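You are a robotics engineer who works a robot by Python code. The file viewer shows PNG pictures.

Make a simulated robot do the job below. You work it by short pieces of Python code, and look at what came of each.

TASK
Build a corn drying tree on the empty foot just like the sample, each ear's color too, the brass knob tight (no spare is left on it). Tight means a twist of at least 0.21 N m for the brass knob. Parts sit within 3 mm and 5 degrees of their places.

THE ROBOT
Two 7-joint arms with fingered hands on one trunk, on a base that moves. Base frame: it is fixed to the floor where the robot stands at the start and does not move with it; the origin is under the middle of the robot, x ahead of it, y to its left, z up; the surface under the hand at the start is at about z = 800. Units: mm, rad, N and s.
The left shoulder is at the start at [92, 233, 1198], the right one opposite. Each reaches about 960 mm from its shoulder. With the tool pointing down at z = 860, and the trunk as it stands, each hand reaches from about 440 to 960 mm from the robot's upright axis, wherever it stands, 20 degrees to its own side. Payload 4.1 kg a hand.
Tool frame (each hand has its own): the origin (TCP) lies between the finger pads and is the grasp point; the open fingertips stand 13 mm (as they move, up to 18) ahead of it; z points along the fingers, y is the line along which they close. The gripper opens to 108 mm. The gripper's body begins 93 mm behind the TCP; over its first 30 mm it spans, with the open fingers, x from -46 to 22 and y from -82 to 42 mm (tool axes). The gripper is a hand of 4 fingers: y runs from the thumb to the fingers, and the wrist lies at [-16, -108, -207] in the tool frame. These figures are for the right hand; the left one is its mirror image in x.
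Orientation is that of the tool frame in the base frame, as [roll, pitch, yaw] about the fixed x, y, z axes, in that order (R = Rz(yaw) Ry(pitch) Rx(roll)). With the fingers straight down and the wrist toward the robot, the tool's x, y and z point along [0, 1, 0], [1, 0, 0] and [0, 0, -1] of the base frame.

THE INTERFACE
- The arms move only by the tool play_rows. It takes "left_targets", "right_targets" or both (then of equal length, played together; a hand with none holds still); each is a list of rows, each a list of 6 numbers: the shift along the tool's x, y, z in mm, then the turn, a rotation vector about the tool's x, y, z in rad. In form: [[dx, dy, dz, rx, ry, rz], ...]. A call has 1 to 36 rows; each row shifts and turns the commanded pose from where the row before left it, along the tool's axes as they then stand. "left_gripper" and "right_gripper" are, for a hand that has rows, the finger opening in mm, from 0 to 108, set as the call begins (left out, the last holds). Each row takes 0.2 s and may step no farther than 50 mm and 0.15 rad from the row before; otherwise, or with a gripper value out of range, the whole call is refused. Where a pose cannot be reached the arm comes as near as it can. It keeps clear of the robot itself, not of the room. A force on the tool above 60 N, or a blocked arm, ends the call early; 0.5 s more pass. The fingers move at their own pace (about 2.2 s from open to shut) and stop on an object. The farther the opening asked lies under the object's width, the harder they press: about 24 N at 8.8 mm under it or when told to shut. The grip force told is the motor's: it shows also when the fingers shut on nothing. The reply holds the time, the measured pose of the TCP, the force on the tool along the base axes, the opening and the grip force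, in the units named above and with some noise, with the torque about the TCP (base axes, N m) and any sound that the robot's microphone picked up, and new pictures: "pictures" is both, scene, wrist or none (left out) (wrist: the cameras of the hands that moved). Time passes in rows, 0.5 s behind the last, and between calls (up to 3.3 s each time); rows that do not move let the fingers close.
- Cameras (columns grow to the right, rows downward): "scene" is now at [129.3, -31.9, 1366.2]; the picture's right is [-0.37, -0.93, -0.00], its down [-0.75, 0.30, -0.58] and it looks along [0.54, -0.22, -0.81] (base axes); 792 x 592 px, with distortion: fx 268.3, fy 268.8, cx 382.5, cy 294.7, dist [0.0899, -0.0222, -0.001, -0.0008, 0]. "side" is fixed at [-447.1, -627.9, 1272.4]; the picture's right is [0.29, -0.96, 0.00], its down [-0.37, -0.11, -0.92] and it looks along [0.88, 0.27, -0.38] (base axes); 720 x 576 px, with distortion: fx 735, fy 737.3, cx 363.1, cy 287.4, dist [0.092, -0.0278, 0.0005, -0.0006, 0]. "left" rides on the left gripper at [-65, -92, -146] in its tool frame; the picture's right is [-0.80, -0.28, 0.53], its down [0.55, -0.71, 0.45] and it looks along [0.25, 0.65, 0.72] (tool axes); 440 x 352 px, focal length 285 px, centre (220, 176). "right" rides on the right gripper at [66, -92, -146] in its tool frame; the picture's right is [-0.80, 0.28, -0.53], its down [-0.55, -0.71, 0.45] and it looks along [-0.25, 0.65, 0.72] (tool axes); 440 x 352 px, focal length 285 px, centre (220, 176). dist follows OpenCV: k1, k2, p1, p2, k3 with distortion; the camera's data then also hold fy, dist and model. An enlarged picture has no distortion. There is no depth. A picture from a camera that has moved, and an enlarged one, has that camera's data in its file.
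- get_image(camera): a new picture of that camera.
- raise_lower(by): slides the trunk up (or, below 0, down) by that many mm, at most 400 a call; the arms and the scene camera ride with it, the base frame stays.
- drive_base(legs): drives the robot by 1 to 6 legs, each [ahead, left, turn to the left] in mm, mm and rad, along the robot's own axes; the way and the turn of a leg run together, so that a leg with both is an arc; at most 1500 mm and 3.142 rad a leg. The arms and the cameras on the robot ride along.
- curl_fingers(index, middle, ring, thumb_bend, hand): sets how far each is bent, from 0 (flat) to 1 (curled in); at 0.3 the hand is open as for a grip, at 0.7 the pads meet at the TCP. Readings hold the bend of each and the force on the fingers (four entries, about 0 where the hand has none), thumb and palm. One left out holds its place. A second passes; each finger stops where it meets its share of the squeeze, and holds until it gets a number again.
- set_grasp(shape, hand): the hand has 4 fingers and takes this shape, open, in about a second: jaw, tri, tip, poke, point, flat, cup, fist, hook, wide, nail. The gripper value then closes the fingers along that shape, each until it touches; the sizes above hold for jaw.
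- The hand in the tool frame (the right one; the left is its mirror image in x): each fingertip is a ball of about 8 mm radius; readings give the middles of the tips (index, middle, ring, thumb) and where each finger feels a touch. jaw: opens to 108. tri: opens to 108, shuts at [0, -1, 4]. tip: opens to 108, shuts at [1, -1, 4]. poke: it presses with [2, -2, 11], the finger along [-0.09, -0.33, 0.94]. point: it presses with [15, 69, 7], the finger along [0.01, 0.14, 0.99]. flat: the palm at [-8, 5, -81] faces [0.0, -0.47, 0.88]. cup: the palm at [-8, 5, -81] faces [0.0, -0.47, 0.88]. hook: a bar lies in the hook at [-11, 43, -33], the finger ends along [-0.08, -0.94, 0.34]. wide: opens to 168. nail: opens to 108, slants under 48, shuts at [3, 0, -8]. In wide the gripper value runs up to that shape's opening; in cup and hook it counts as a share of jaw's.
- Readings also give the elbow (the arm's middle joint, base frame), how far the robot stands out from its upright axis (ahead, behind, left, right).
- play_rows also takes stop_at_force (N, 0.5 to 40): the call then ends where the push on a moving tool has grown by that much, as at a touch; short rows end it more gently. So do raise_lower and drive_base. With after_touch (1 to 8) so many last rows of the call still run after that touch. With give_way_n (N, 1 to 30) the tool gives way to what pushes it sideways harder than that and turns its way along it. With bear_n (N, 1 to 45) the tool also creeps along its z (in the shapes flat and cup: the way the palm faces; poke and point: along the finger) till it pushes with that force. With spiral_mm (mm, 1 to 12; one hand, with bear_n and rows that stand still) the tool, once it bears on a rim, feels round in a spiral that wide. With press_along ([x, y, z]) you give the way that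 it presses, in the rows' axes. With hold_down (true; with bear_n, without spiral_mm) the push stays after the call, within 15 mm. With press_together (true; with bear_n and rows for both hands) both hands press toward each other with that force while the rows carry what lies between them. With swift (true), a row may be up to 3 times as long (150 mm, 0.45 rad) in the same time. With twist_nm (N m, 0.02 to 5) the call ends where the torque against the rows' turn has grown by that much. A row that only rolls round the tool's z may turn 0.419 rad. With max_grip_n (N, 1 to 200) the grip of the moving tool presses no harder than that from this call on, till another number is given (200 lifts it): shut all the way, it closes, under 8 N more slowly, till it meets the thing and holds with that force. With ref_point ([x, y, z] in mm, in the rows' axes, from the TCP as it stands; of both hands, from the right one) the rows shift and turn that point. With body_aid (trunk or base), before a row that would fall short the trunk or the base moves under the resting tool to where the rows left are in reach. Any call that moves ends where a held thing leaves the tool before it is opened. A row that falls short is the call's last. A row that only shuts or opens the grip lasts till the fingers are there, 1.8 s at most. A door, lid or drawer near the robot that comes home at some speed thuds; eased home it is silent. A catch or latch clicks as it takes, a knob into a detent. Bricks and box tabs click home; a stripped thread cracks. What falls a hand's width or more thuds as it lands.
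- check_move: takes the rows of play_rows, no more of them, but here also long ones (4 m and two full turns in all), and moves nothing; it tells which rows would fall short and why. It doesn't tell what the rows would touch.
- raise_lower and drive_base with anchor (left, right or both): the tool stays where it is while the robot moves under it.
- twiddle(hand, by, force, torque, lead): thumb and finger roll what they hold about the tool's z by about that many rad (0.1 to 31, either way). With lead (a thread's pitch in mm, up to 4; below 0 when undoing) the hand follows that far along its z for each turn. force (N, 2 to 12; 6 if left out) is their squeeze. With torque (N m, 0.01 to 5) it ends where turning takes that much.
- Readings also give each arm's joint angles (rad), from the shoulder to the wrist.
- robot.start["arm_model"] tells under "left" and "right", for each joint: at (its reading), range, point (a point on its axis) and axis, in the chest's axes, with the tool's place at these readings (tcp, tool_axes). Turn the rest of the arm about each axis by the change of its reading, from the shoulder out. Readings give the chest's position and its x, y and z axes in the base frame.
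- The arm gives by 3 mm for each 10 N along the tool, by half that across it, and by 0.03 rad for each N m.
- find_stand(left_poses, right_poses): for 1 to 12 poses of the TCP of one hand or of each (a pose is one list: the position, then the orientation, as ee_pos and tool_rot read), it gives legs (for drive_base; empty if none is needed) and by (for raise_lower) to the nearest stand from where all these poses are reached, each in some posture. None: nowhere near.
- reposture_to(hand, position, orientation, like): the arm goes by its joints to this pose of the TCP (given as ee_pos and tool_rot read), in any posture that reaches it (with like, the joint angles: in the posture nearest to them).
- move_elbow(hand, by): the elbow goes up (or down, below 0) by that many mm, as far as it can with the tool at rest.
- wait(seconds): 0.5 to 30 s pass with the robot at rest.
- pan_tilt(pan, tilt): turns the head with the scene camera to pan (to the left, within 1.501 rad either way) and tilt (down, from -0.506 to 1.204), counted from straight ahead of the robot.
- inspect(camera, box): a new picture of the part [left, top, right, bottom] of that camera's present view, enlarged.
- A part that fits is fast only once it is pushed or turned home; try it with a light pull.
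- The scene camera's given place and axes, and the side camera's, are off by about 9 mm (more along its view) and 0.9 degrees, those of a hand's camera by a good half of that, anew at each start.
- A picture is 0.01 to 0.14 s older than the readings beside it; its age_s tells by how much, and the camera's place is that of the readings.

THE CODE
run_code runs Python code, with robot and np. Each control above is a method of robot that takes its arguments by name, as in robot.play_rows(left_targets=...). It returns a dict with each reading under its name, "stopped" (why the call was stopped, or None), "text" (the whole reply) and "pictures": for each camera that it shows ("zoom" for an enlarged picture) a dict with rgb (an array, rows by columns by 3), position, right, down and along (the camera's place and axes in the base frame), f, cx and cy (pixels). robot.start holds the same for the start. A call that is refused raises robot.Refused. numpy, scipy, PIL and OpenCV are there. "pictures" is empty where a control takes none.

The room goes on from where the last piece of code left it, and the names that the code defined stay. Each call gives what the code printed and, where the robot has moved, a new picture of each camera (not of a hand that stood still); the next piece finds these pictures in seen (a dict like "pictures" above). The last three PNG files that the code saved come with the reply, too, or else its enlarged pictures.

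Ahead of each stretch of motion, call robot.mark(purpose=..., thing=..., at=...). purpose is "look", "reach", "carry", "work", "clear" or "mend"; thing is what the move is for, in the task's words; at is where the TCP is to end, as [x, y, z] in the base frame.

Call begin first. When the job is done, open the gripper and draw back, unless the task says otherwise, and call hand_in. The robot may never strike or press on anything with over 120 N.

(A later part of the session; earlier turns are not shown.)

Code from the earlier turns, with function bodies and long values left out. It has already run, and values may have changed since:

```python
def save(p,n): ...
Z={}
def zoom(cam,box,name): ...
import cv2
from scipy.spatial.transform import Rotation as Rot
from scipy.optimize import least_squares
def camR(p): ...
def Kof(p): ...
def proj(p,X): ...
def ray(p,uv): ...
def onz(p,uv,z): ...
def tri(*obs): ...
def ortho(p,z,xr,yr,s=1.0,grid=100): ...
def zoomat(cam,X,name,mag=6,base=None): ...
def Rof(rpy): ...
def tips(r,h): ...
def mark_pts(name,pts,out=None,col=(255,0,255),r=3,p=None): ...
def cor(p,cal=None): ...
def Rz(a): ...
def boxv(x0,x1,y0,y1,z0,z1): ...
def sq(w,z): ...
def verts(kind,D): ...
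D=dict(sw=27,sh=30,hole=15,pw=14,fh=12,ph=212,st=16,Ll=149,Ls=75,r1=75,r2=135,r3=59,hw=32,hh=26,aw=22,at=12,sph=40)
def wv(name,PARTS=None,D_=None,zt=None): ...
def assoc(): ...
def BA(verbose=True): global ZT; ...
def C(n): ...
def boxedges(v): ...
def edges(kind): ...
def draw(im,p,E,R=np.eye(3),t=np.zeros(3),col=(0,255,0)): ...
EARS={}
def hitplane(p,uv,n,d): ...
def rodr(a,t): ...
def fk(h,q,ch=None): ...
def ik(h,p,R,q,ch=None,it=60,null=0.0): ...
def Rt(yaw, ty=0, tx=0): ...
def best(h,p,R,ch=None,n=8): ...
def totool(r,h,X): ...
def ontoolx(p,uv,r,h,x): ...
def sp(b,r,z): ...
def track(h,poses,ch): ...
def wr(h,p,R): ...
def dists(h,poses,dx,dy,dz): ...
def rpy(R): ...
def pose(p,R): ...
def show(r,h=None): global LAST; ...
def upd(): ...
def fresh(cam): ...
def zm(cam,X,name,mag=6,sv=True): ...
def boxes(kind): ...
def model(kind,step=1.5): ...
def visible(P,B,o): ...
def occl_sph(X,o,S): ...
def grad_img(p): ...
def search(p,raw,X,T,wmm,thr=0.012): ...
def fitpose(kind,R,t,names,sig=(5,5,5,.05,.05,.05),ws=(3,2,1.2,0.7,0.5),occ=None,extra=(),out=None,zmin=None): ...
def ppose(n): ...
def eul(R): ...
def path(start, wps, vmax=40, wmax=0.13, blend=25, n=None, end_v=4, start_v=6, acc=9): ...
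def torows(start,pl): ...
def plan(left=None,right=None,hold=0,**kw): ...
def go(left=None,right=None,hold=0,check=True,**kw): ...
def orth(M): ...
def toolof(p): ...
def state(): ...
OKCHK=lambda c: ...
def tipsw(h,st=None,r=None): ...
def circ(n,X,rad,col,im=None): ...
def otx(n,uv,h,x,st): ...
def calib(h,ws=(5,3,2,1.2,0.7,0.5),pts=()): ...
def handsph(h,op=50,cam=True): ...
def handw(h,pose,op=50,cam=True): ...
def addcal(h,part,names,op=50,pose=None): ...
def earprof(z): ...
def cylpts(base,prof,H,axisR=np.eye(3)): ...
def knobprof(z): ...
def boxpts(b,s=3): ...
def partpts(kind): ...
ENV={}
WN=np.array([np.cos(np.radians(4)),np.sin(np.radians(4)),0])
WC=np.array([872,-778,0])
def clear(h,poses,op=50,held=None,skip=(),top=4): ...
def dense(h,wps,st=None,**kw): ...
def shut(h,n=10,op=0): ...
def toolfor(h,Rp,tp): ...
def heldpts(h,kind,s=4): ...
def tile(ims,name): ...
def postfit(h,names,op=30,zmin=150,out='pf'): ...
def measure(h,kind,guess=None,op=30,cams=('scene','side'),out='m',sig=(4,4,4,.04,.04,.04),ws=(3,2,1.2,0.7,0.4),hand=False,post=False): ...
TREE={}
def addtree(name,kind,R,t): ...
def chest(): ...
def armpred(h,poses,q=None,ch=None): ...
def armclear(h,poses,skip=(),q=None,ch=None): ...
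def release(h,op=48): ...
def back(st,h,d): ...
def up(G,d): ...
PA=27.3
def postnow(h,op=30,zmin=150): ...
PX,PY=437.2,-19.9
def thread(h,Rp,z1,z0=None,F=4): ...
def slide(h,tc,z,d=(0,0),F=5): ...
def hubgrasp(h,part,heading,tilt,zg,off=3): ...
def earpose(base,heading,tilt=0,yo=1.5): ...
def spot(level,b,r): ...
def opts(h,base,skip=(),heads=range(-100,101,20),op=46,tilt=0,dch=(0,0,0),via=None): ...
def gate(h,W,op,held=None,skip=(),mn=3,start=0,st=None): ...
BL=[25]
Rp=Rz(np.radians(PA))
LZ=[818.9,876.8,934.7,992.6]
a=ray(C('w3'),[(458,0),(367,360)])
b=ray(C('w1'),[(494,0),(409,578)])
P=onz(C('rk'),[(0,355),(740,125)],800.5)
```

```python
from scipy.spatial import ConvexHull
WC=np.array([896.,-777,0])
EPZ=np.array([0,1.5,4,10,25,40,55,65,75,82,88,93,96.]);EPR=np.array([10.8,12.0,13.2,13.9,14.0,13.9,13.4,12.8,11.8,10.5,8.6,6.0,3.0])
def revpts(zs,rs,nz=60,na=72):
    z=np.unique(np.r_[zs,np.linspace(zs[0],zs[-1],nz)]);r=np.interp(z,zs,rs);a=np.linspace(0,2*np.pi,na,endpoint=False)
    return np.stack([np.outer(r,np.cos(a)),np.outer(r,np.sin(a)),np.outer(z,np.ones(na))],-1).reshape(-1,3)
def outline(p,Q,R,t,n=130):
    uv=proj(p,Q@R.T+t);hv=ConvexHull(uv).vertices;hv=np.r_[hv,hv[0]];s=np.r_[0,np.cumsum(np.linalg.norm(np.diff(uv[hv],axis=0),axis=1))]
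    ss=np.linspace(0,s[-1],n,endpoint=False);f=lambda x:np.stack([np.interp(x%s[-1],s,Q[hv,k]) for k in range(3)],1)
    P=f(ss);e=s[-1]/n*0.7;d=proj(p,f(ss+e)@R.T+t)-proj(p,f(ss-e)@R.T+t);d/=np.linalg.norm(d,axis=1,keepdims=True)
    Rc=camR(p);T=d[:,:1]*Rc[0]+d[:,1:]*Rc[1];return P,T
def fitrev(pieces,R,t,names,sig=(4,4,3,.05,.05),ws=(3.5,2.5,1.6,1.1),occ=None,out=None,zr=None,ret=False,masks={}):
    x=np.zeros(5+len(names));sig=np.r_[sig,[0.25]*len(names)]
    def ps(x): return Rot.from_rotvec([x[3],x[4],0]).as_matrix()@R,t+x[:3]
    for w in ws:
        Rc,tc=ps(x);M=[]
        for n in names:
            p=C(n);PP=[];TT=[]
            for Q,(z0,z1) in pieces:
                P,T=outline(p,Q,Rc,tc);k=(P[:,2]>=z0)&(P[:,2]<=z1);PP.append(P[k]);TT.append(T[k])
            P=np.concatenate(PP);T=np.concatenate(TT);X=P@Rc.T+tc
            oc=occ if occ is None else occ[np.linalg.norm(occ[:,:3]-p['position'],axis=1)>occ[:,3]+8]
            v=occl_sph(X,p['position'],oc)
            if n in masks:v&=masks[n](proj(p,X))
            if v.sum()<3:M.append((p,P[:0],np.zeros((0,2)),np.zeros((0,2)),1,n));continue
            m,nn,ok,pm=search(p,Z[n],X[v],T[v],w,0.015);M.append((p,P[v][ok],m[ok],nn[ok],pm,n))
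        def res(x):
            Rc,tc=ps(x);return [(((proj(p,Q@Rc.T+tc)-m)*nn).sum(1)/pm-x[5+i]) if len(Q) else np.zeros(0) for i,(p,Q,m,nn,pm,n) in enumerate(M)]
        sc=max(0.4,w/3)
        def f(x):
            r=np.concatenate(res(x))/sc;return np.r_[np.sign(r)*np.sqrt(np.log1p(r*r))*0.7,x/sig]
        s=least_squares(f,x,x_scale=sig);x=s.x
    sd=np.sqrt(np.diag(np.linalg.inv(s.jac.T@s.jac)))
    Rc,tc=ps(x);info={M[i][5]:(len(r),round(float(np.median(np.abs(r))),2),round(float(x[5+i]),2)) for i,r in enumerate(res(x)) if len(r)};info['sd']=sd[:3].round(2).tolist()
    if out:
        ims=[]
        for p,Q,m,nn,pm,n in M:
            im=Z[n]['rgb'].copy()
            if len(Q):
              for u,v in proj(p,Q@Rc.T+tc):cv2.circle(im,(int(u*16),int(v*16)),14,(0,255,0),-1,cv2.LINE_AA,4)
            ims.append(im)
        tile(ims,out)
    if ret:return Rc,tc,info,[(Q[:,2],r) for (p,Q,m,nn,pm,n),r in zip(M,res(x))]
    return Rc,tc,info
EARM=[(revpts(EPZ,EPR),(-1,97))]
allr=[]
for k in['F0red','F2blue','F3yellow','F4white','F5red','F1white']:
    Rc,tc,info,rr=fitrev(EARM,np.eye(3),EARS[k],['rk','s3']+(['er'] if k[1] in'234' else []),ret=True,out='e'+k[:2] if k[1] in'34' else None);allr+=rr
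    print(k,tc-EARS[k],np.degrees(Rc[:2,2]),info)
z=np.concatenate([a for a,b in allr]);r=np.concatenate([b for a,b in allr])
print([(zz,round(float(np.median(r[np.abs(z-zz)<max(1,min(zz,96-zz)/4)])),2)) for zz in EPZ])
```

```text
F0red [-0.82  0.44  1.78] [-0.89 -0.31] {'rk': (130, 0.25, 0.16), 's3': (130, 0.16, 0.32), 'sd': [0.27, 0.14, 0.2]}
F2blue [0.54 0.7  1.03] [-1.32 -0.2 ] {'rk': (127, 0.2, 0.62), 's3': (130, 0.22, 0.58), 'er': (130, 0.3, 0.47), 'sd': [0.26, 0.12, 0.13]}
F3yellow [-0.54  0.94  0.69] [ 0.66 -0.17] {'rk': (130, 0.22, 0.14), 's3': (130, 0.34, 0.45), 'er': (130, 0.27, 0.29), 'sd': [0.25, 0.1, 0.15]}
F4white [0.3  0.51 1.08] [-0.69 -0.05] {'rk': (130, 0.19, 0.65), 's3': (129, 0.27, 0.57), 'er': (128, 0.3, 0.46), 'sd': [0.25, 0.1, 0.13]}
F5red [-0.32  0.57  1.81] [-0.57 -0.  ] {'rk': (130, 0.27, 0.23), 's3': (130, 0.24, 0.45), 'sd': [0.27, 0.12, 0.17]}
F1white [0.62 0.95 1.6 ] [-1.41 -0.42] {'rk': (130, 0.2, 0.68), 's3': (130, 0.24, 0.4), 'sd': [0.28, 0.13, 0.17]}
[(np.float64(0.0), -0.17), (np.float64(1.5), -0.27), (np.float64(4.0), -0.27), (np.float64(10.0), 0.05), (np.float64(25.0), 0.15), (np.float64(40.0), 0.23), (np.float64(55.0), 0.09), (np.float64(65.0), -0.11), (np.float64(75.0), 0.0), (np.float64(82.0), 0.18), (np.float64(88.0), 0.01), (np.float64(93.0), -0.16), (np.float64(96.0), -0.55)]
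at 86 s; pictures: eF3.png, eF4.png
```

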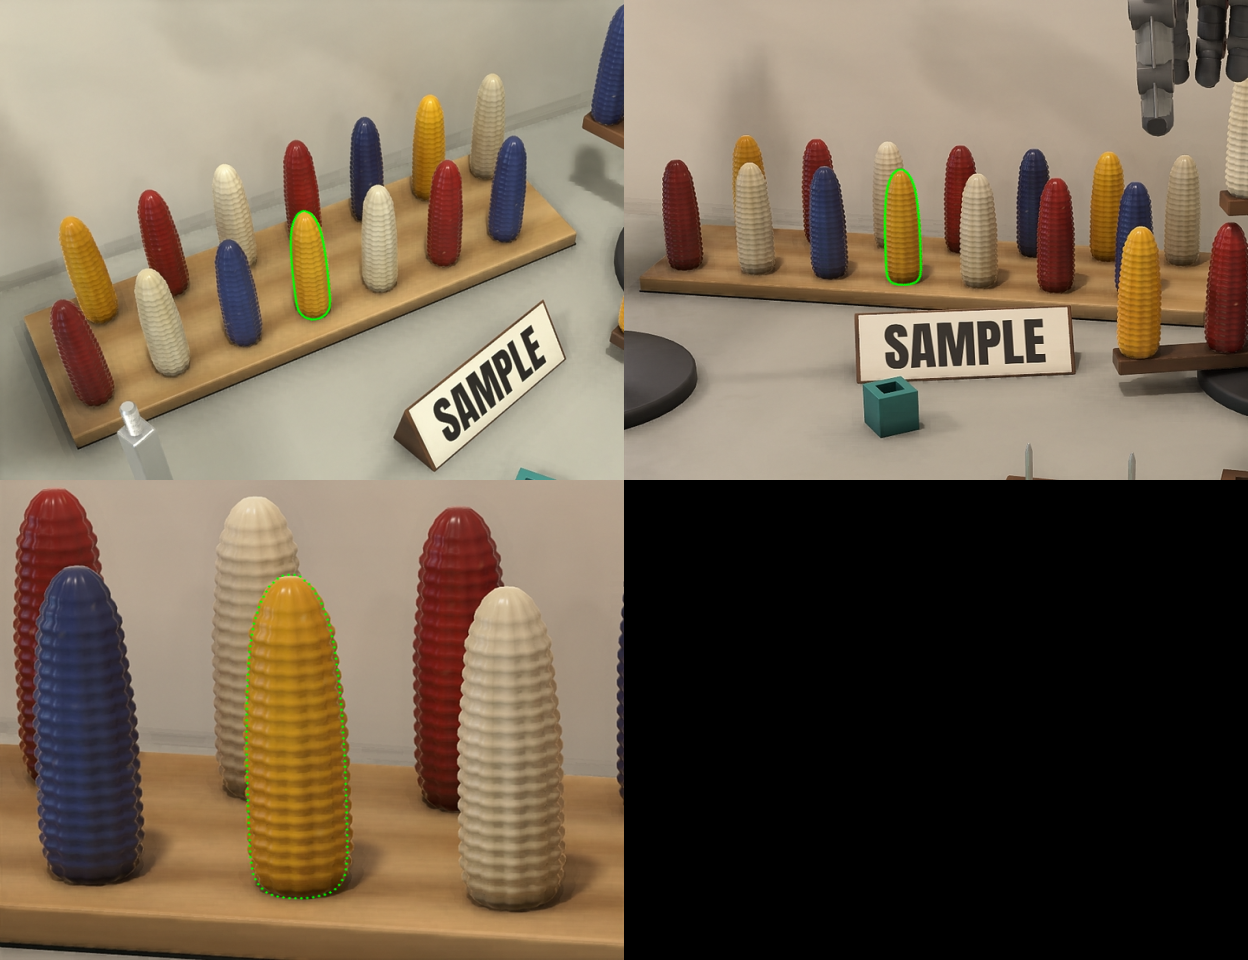

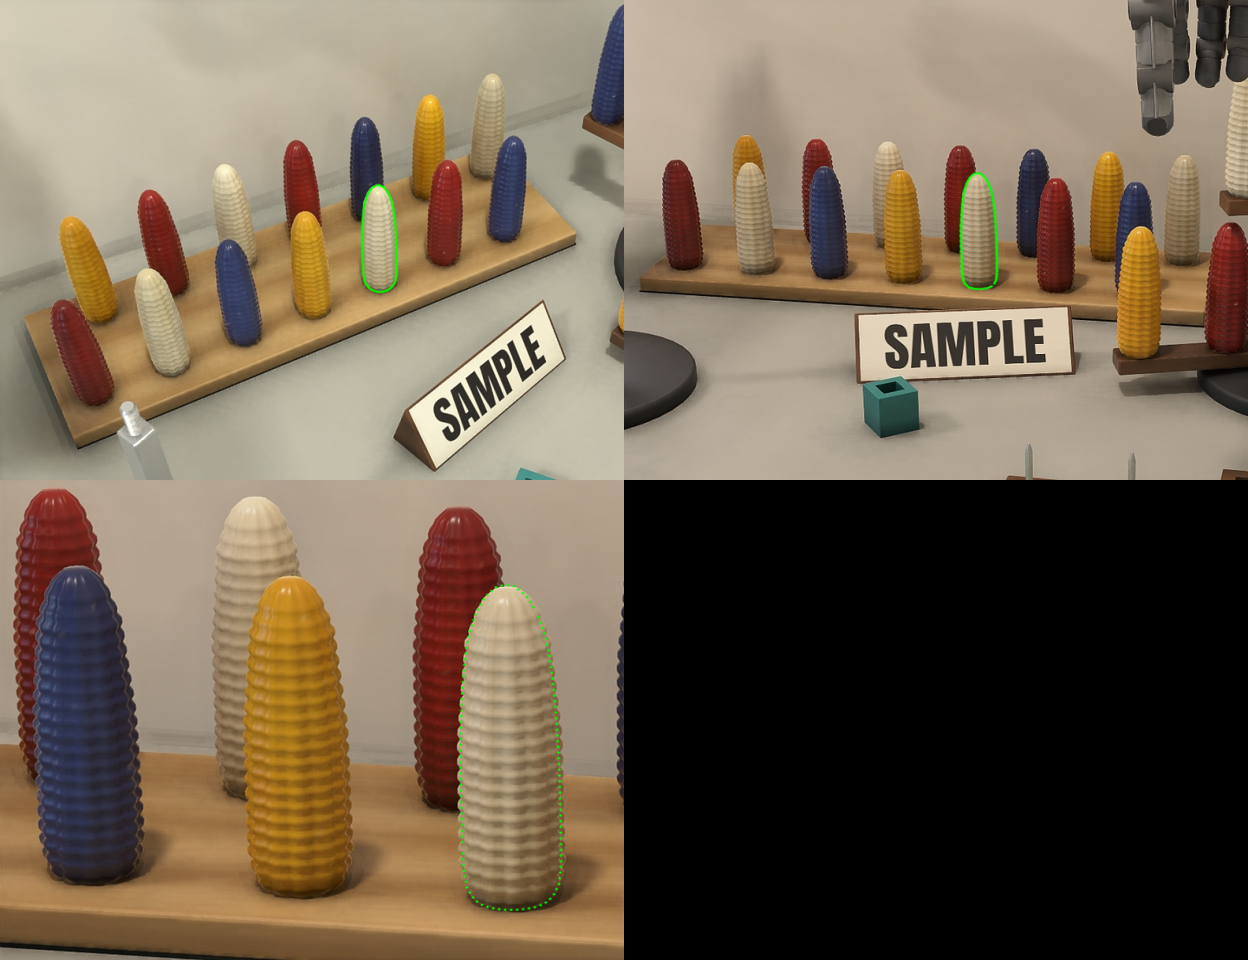

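```python
EPR=EPR+0.4+np.array([-.17,-.27,-.27,.05,.15,.23,.09,-.05,0,.15,0,-.16,-.55]);EARM=[(revpts(EPZ,EPR),(-1,97))]
for k in EARS:EARS[k]=EARS[k]+[0,0.7,1.2]
st=state()
G=earpose(EARS['F5red'],8)
W=[back(st,'right',70),((600,-200,990),Rt(15,10)),up(G,65),G]
BL[0]=20;gate('right',W,46,skip=('F5red',),start=0)
robot.mark(purpose='clear',thing='teal spacer',at=W[0][0].tolist())
release('right',46)
robot.mark(purpose='reach',thing='red ear',at=G[0].tolist())
r=go(right=W,blend=20)
def mear(h,base,axis=np.array([0,0,1.]),op=28,cams=('scene','side'),hand=True,out='m',sig=(4,4,3,.05,.05),ws=(4,2.5,1.6,1.1),mags=(6,6,2.2),masks={},model_=None,zc=35):
    st=state();names=[];axis=axis/np.linalg.norm(axis);R=Rot.from_rotvec(np.cross([0,0,1],axis)).as_matrix();c=base+axis*zc
    for cam,mg in zip(('scene','side'),mags):
        if cam in cams:fresh(cam);zm(cam,c,'m'+cam,mg,False);names.append('m'+cam)
    if hand:zm(h,c+axis*10,'mh',mags[2],False);names.append('mh')
    Rc,tc,info=fitrev(model_ or EARM,R,np.array(base,float),names,sig=sig,ws=ws,occ=handw(h,st[h],op)+[0,0,0,1.0],out=out,masks=masks)
    p,Rh=st[h];EH[h]=(Rh.T@(tc-p),Rh.T@Rc[:,2]);print('ear',tc,'lean',np.degrees(Rc[:2,2]),info,'in hand',EH[h][0],np.degrees(EH[h][1][:2]));return tc,Rc[:,2],st
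EH={}
tc,ax,st=mear('right',EARS['F5red'],op=46,sig=(1,1,1,.005,.005))
print(st['right'][0]-G[0])
```

```text
[(('hand', 'Tsp2'), (6.9, 0)), (('hand', 'post'), (14.2, 0)), (('hand', 'B5yellow'), (16.7, 60)), (('hand', 'Tbar2'), (17.8, 0))] ([('sample', (58, 30)), ('post', (111, 0)), ('F5red', (147, 30))], 'margin', np.float64(0.23), 'err', np.float64(0.0), 'end q', array([ 0.98,  0.86, -1.13,  1.52,  0.79, -0.94,  0.88]), 'elbow', array([ 297., -510., 1116.]))
16 rows
t 90.9 stopped: None
  right [690.2, -299.0, 877.2] [-3.139, 0.004, 1.703] F [0.1, -0.4, 0.5] T [0.0, 0.01, 0.0] open 44.2 grip 0.0 ff [0.0, 0.1, 0.1, 0.1, 0.1, 0.0]
    q [0.979, 0.862, -1.134, 1.518, 0.78, -0.941, 0.888] elbow [291.8, -510.5, 1121.0] tips [[9.1, 31.3, 5.0], [-9.3, 30.7, 4.9], [-27.1, -7.8, -59.7], [-3.4, -31.8, 2.7]]
    right joints allow a turn about the tool's z of [1.92, -1.396]
ear [ 691.63 -297.9   814.83] lean [-0.05 -0.01] {'mscene': (86, 0.25, -0.08), 'mside': (93, 0.29, 0.14), 'mh': (103, 0.25, -0.14), 'sd': [0.18, 0.1, 0.18]} in hand [ 2.04  0.87 63.34] [-0.16 -0.05]
[-0.32 -1.71  0.67]
at 91 s; pictures: scene, right, side, m.png
```

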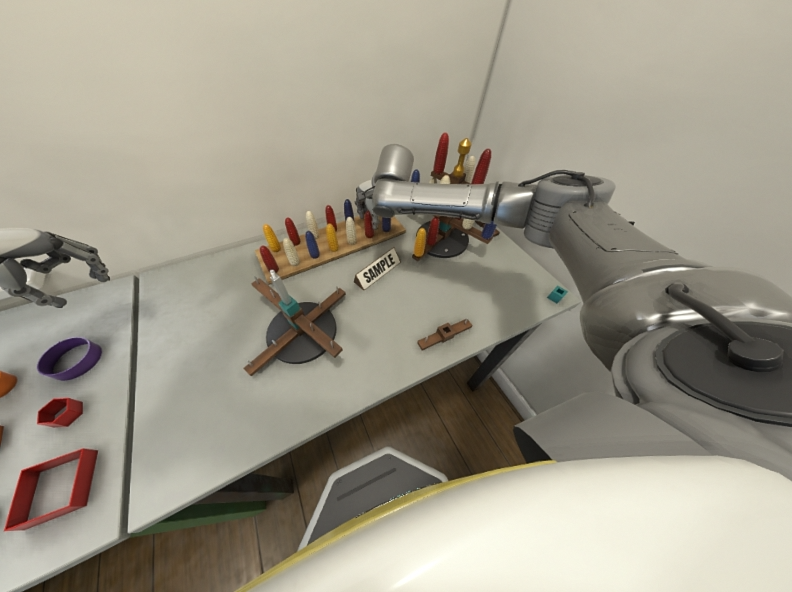

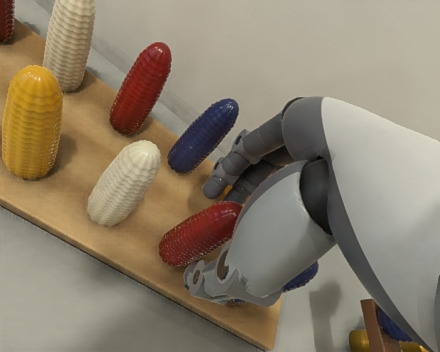

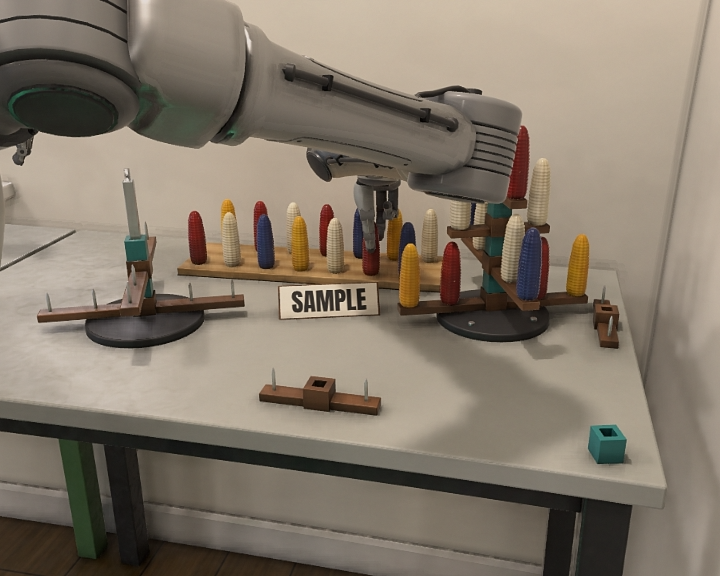

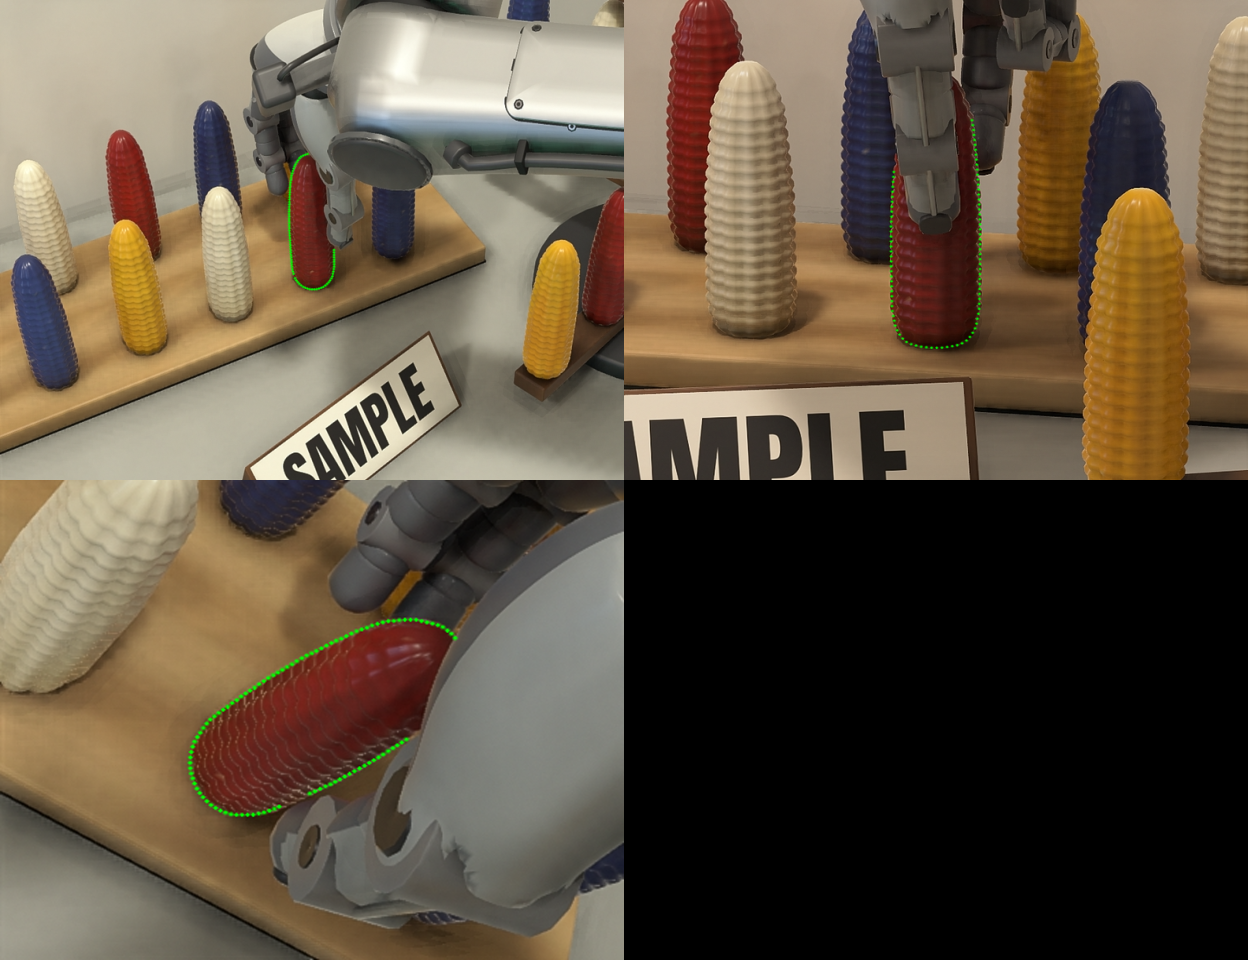

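```python
r=shut('right',10)
tc,ax,st=mear('right',tc,op=26)
```

```text
t 92.9 stopped: None
  right [689.9, -298.9, 877.4] [-3.139, 0.004, 1.703] F [0.3, 0.4, 0.5] T [-0.01, 0.04, 0.02] open 15.5 grip 6.2 ff [5.3, 2.6, 0.0, 0.0, 7.7, 0.0]
    q [0.979, 0.862, -1.134, 1.52, 0.78, -0.942, 0.888] elbow [291.8, -510.5, 1121.0] tips [[9.5, 15.7, 5.1], [-10.3, 14.5, 4.5], [-27.3, -5.9, -67.9], [-1.1, -21.0, 4.2]]
    left_mean force [-0.09, 0.14, 0.01]
    right_mean force [0.03, 0.0, 0.24]
    right_touch [[7.3, 10.9, 7.1], [-4.7, 11.3, 5.8], None, [0.8, -14.5, 4.2]]
    right joints allow a turn about the tool's z of [1.92, -1.396]
ear [ 690.19 -298.1   815.04] lean [-0.33  0.31] {'mscene': (90, 0.26, -0.19), 'mside': (94, 0.28, 0.1), 'mh': (87, 0.33, -0.05), 'sd': [0.21, 0.11, 0.21]} in hand [ 1.84 -0.35 63.39] [ 0.22 -0.29]
at 93 s; pictures: scene, right, side, m.png
```

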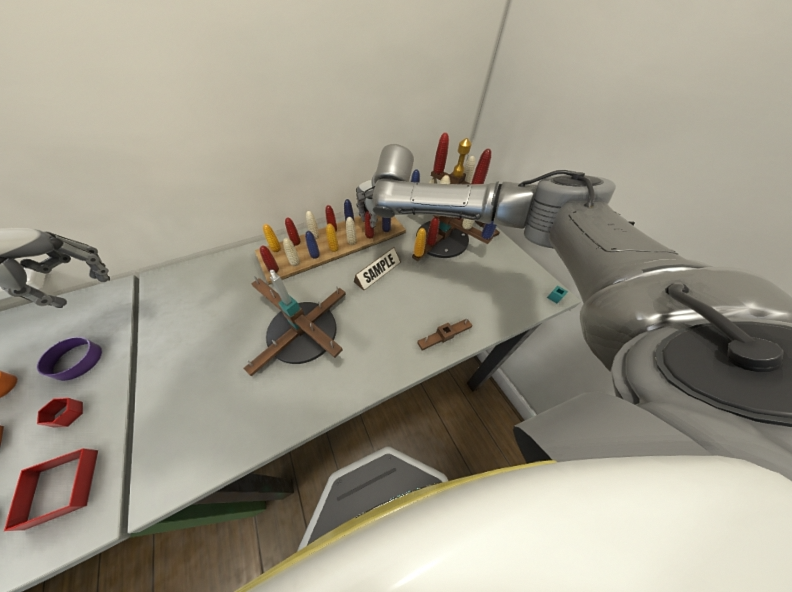

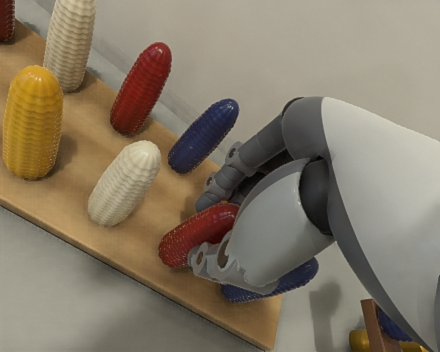

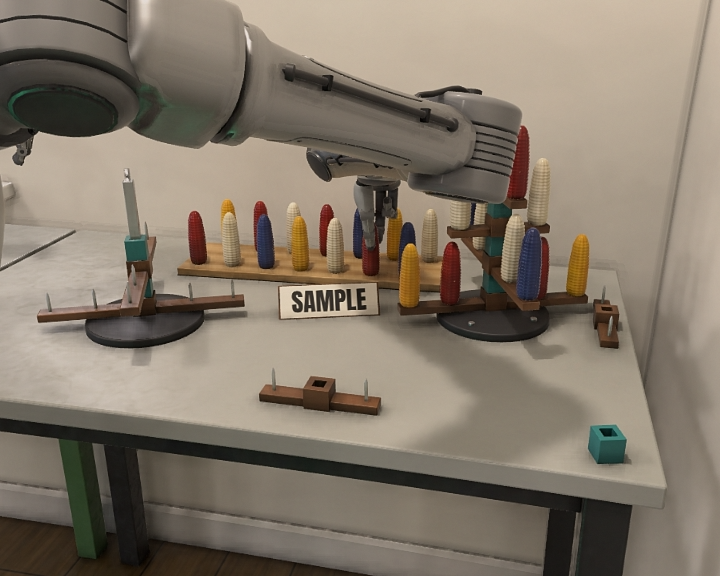

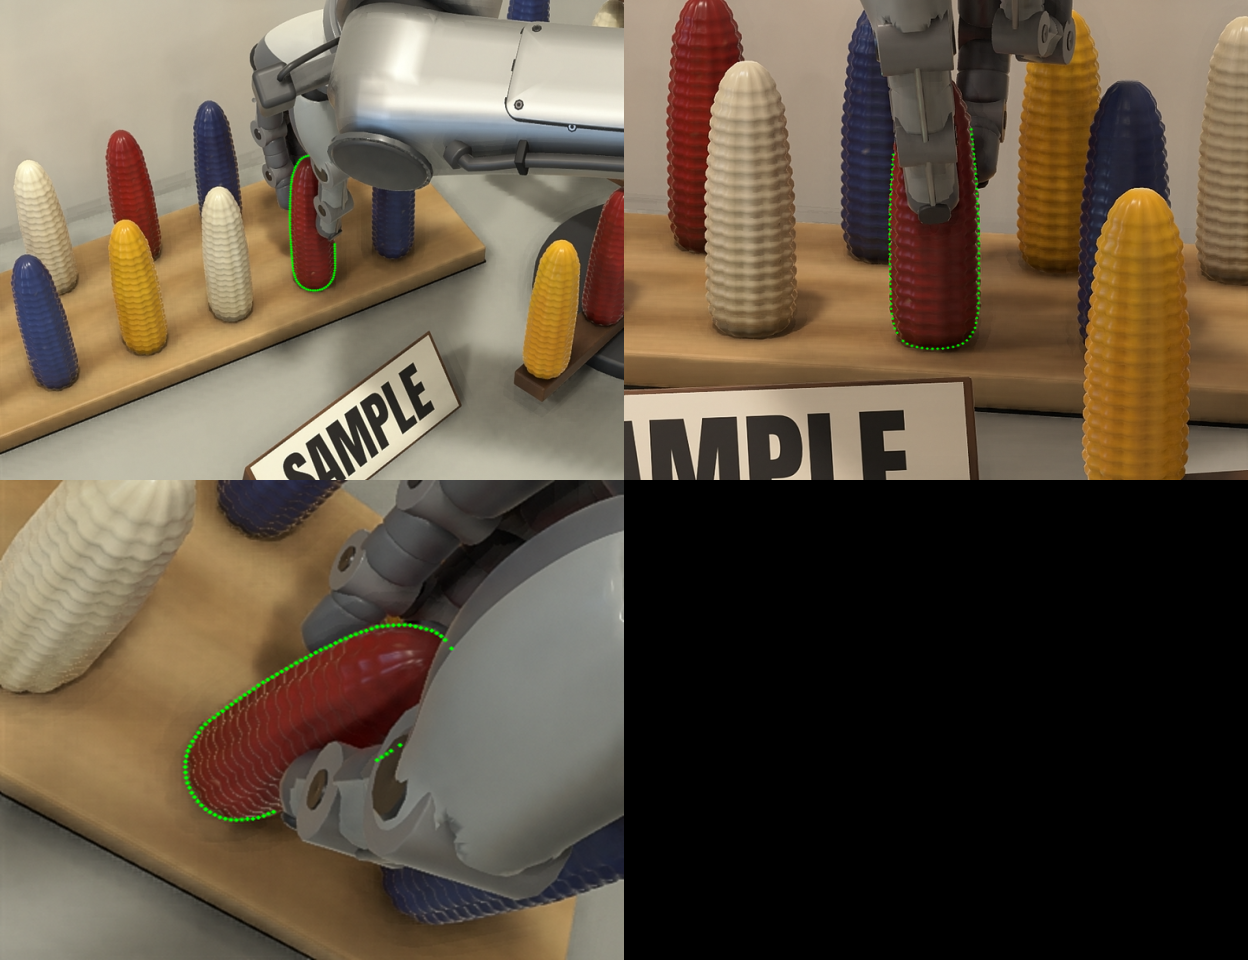

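```python
def eartool(h,base,heading=None,R=None):
    R=Rt(heading) if R is None else R;a=R@EH[h][1];v=np.cross(a,[0,0,1]);R=Rot.from_rotvec(v/max(1e-9,np.linalg.norm(v))*np.arcsin(np.linalg.norm(v))).as_matrix()@R
    return np.array(base,float)-R@EH[h][0],R
def earheld(h,prof=earprof,H=96):
    a=EH[h][1];v=np.cross([0,0,-1],a);R=Rot.from_rotvec(v).as_matrix()@np.diag([1,-1,-1]);return cylpts(EH[h][0],prof,H,R)[::2]
BARA=[117.6,27.3,117.3,27.3]
def spike(level,side,r): a=np.radians(BARA[level]);return np.array([PX+side*r*np.cos(a),PY+side*r*np.sin(a),LZ[level]+11])
del ENV['F5red']
S=spike(0,-1,D['r1']);H1=eartool('right',S+[0,0,38],20)
W=[up(st['right'],75),((590,-230,975),Rt(14)),up(H1,35),H1]
BL[0]=18;gate('right',W,28,earheld('right'),start=2)
robot.mark(purpose='carry',thing='red ear',at=H1[0].tolist())
r=go(right=W,blend=18)
def mheld(h,**kw):
    p,R=state()[h];return mear(h,p+R@EH[h][0],R@EH[h][1],op=26,**kw)
tc,ax,st=mheld('right',zc=20)
print('spike',S)
```

```text
[(('held', 'Tbar1'), (11.4, 49)), (('held', 'F4white'), (24.5, 10)), (('hand', 'B5yellow'), (28.1, 0)), (('hand', 'B4blue'), (34.3, 0))] ([('sample', (62, 0)), ('post', (111, 25)), ('F6blue', (159, 0))], 'margin', np.float64(0.25), 'err', np.float64(0.0), 'end q', array([ 1.01,  0.74, -1.24,  2.25,  0.57, -1.46,  1.32]), 'elbow', array([ 320., -468., 1102.]))
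14 rows
t 97.0 stopped: None
  right [467.8, -80.9, 930.3] [-3.131, -0.006, 1.926] F [0.1, -0.1, -1.1] T [0.01, -0.02, 0.01] open 16.5 grip 6.9 ff [5.8, 1.7, 0.0, 0.0, 7.2, 0.0]
    q [1.0, 0.733, -1.244, 2.234, 0.55, -1.44, 1.314] elbow [312.9, -468.9, 1097.5] tips [[10.1, 14.2, 4.7], [-8.8, 14.7, 5.0], [-26.5, -5.1, -71.2], [-1.0, -21.6, 2.5]]
    right_touch [[9.0, 11.1, 5.1], [-5.6, 10.2, 5.1], None, [0.6, -14.1, 4.1]]
    right joints allow a turn about the tool's z of [1.571, -4.189]
ear [467.38 -77.9  867.78] lean [ 1.79 -1.07] {'mscene': (61, 0.17, -0.11), 'mside': (96, 0.2, 0.16), 'mh': (77, 0.29, 0.1), 'sd': [0.2, 0.12, 0.2]} in hand [ 1.64 -0.33 63.05] [-1.22  0.72]
spike [468.8  -80.34 829.9 ]
at 97 s; pictures: scene, right, side, m.png
```

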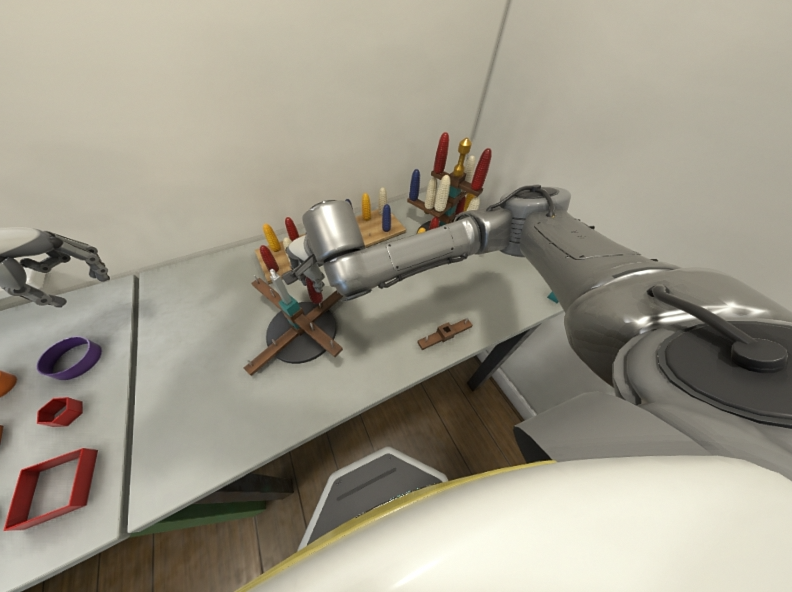

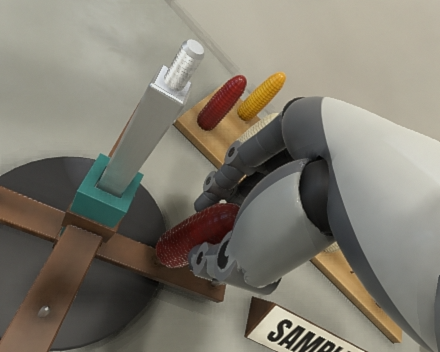

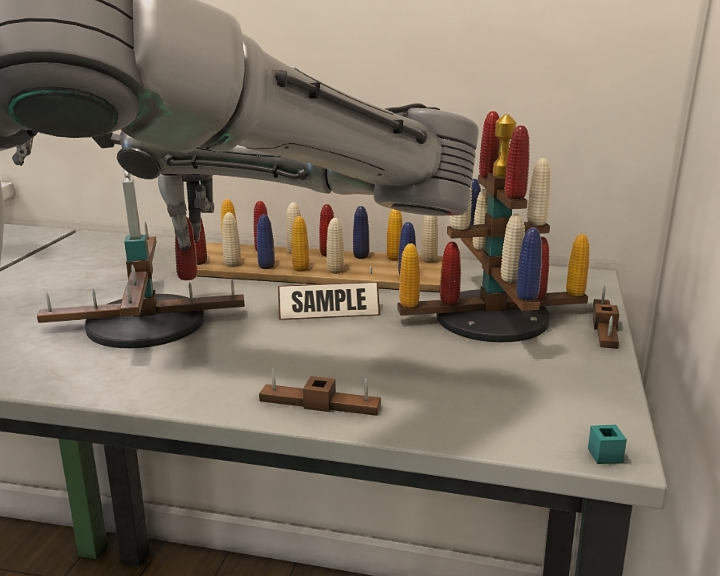

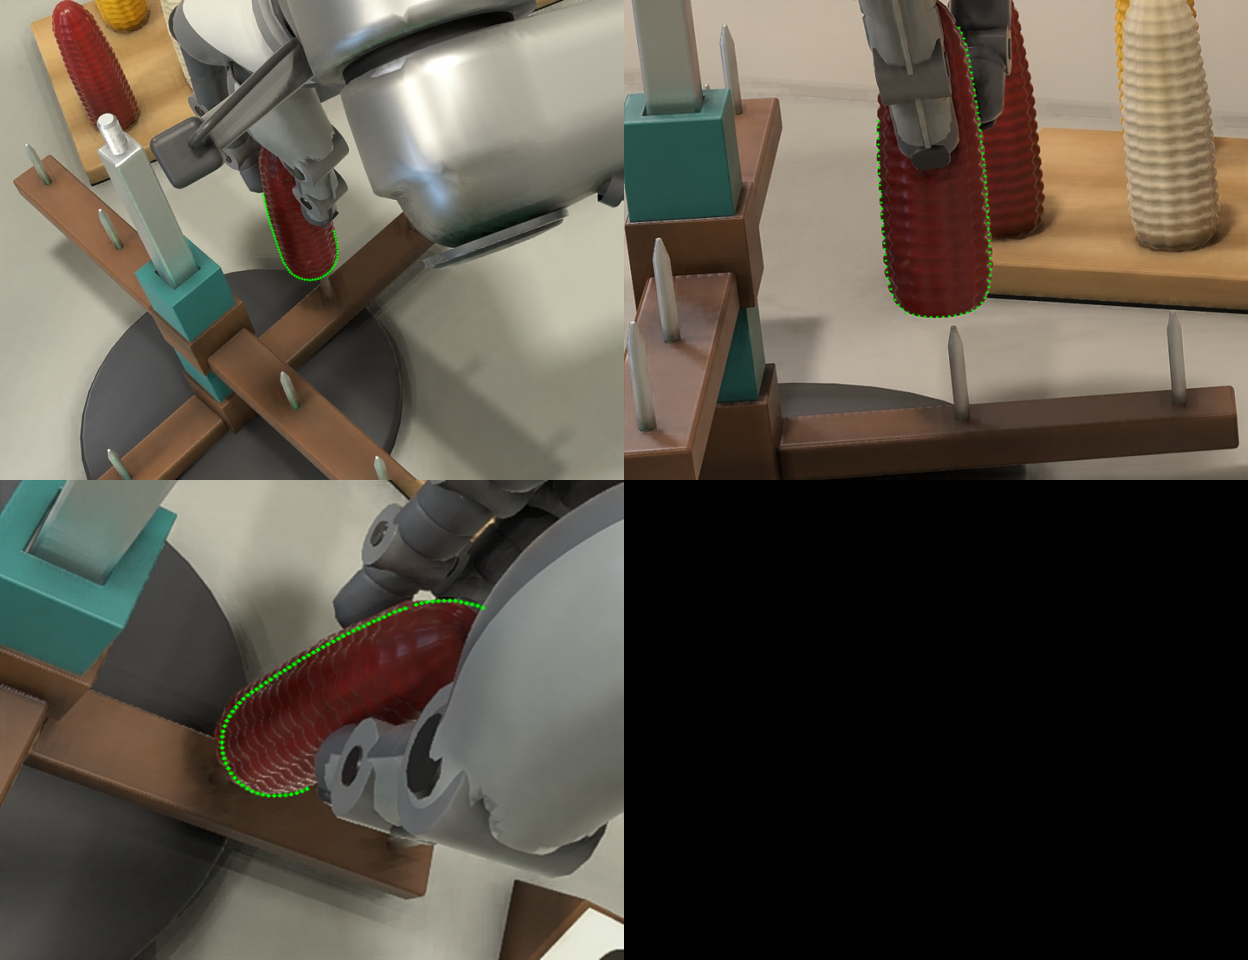

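```python
def fitrev(pieces,R,t,names,sig=(4,4,3,.05,.05),ws=(3.5,2.5,1.6,1.1),occ=None,out=None,ret=False,masks={},marks=None):
    N=len(names);x=np.zeros(8+N);sig=np.r_[sig,[0.2]*N,[2.5]*3]
    def ps(x,n=None): return Rot.from_rotvec([x[3],x[4],0]).as_matrix()@R,t+x[:3]+(x[-3:] if n and Z[n]['cam'] in('left','right') else 0)
    for w in ws:
        M=[]
        for n in names:
            Rc,tc=ps(x,n);p=C(n);PP=[];TT=[]
            for Q,(z0,z1) in pieces:
                P,T=outline(p,Q,Rc,tc);k=(P[:,2]>=z0)&(P[:,2]<=z1);PP.append(P[k]);TT.append(T[k])
            P=np.concatenate(PP);T=np.concatenate(TT);X=P@Rc.T+tc
            oc=occ if occ is None else occ[np.linalg.norm(occ[:,:3]-p['position'],axis=1)>occ[:,3]+8]
            v=occl_sph(X,p['position'],oc)
            if n in masks:v&=masks[n](proj(p,X))
            if v.sum()<3:M.append((p,P[:0],np.zeros((0,2)),np.zeros((0,2)),1,n));continue
            m,nn,ok,pm=search(p,Z[n],X[v],T[v],w,0.015);M.append((p,P[v][ok],m[ok],nn[ok],pm,n))
        def res(x):
            o=[]
            for i,(p,Q,m,nn,pm,n) in enumerate(M):
                Rc,tc=ps(x,n);o.append((((proj(p,Q@Rc.T+tc)-m)*nn).sum(1)/pm-x[5+i]) if len(Q) else np.zeros(0))
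            return o
        sc=max(0.4,w/3)
        def f(x):
            r=np.concatenate(res(x))/sc;return np.r_[np.sign(r)*np.sqrt(np.log1p(r*r))*0.7,x/sig]
        s=least_squares(f,x,x_scale=sig);x=s.x
    sd=np.sqrt(np.diag(np.linalg.inv(s.jac.T@s.jac)))
    info={M[i][5]:(len(r),round(float(np.median(np.abs(r))),2),round(float(x[5+i]),2)) for i,r in enumerate(res(x)) if len(r)};info['sd']=sd[:3].round(2).tolist();info['hoff']=x[-3:].round(1).tolist()
    if out:
        ims=[]
        for p,Q,m,nn,pm,n in M:
            im=Z[n]['rgb'].copy();Rc,tc=ps(x,n)
            if len(Q):
              for u,v in proj(p,Q@Rc.T+tc):cv2.circle(im,(int(u*16),int(v*16)),12,(0,255,0),-1,cv2.LINE_AA,4)
            if Z[n]['cam'] in('scene','side'):
              for u,v in proj(p,SPK()):cv2.circle(im,(int(u*16),int(v*16)),50,(255,0,255),1,cv2.LINE_AA,4)
            ims.append(im)
        tile(ims,out)
    Rc,tc=ps(x);return Rc,tc,info
def SPK():
    o=[]
    for l in range(4):
        if 'bar%d'%(l+1) in TREE:
            for s in(-1,1):
                for r in([D['r1'],D['r2']] if l<2 else[D['r3']]):o.append(spike(l,s,r)+[0,0,D['sph']-11])
    return np.array(o)
def fitbar(level,h=None,names=None,out=None):
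    kind,R,t=TREE['bar%d'%(level+1)];st=state()
    if names is None:
        for c,m in(('scene',5),('side',3.5)):fresh(c);zm(c,t,'b'+c,m,False)
        names=['bscene','bside']
    occ=np.concatenate([handw(a,st[a],30) for a in st])
    Rc,tc,info=fitpose(kind,R,t,names,sig=(1.5,1.5,1,.004,.004,.02),ws=(2,1.2,0.7,0.4),occ=occ,out=out);print('bar',level,tc,eul(Rc),info);return Rc,tc
Rb,tb=fitbar(0);Rb2,tb2=fitbar(1)
tc,ax,st=mheld('right',zc=20,mags=(8,7,2.2))
```

```text
bar 0 [437.14 -20.16 819.27] [  0.35  -0.09 117.66] {'bscene': (381, 0.19), 'bside': (399, 0.2)}
bar 1 [437.42 -20.   877.49] [-0.13  0.   27.22] {'bscene': (453, 0.15), 'bside': (390, 0.15)}
ear [467.34 -78.05 867.92] lean [ 1.58 -1.06] {'mscene': (62, 0.19, -0.06), 'mside': (94, 0.2, 0.15), 'mh': (88, 0.22, 0.03), 'sd': [0.23, 0.13, 0.22], 'hoff': [-0.5, 1.6, -1.9]} in hand [ 1.52 -0.43 62.91] [-1.14  0.52]
at 97 s; pictures: m.png
```

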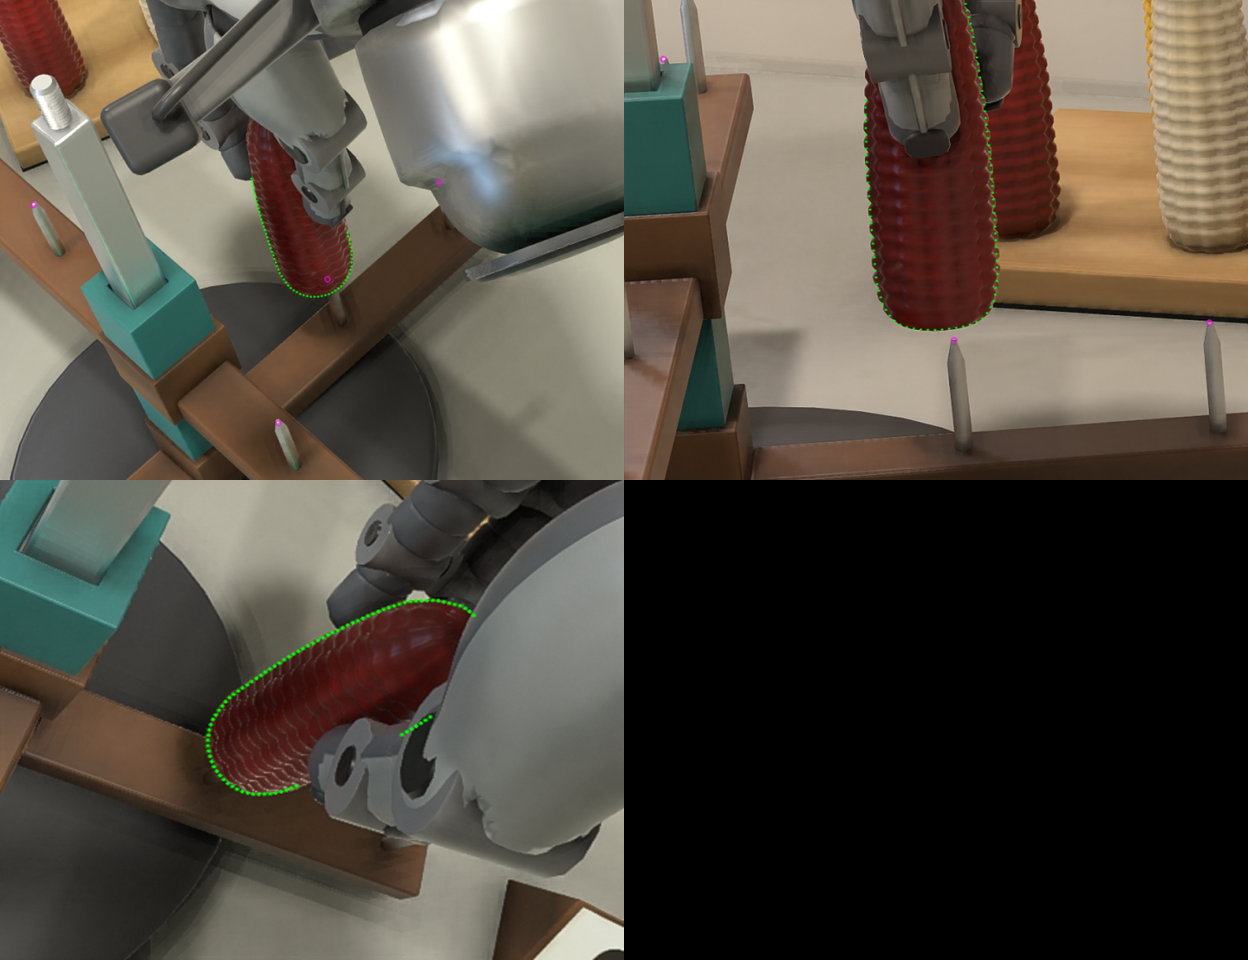

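```python
def lower(h,S,F=5,under=1.5,z0=34):
    R=state()[h][1];A=eartool(h,S+[0,0,z0],R=R);B=eartool(h,S+[0,0,-under],R=R)
    return go(**{h:[A,B]},vmax=4,wmax=0.025,blend=1,start_v=2,end_v=2,acc=1,stop_at_force=F,hold=2)
r=lower('right',S)
tc,ax,st=mheld('right',zc=20,mags=(8,7,2.2))
```

```text
14 rows
t 100.3 stopped: None
  right [470.2, -81.7, 891.9] [3.13, 0.02, 1.923] F [-0.6, -0.2, 2.1] T [0.01, 0.05, 0.0] open 17.3 grip 9.8 ff [8.0, 4.1, 0.0, 0.1, 10.4, 0.0]
    q [0.955, 0.714, -1.312, 2.189, 0.431, -1.401, 1.323] elbow [302.2, -466.1, 1076.5] tips [[9.4, 15.1, 5.6], [-9.2, 14.5, 4.4], [-26.5, -5.1, -71.2], [-1.7, -19.8, 2.5]]
    left_mean force [0.31, -0.09, 0.09]
    right_mean force [0.25, -0.01, 2.68]
    right_touch [[8.4, 11.5, 4.8], [-6.5, 9.6, 4.1], None, [0.8, -14.5, 4.0]]
    right joints allow a turn about the tool's z of [1.571, -4.189]
ear [469.42 -79.95 829.4 ] lean [0.27 0.08] {'mscene': (47, 0.27, 0.02), 'mside': (95, 0.28, 0.2), 'mh': (88, 0.22, 0.06), 'sd': [0.27, 0.14, 0.27], 'hoff': [-0.3, -0.1, -1.0]} in hand [ 2.92 -0.53 63.59] [-1.07  0.97]
at 100 s; pictures: scene, right, side, m.png
```

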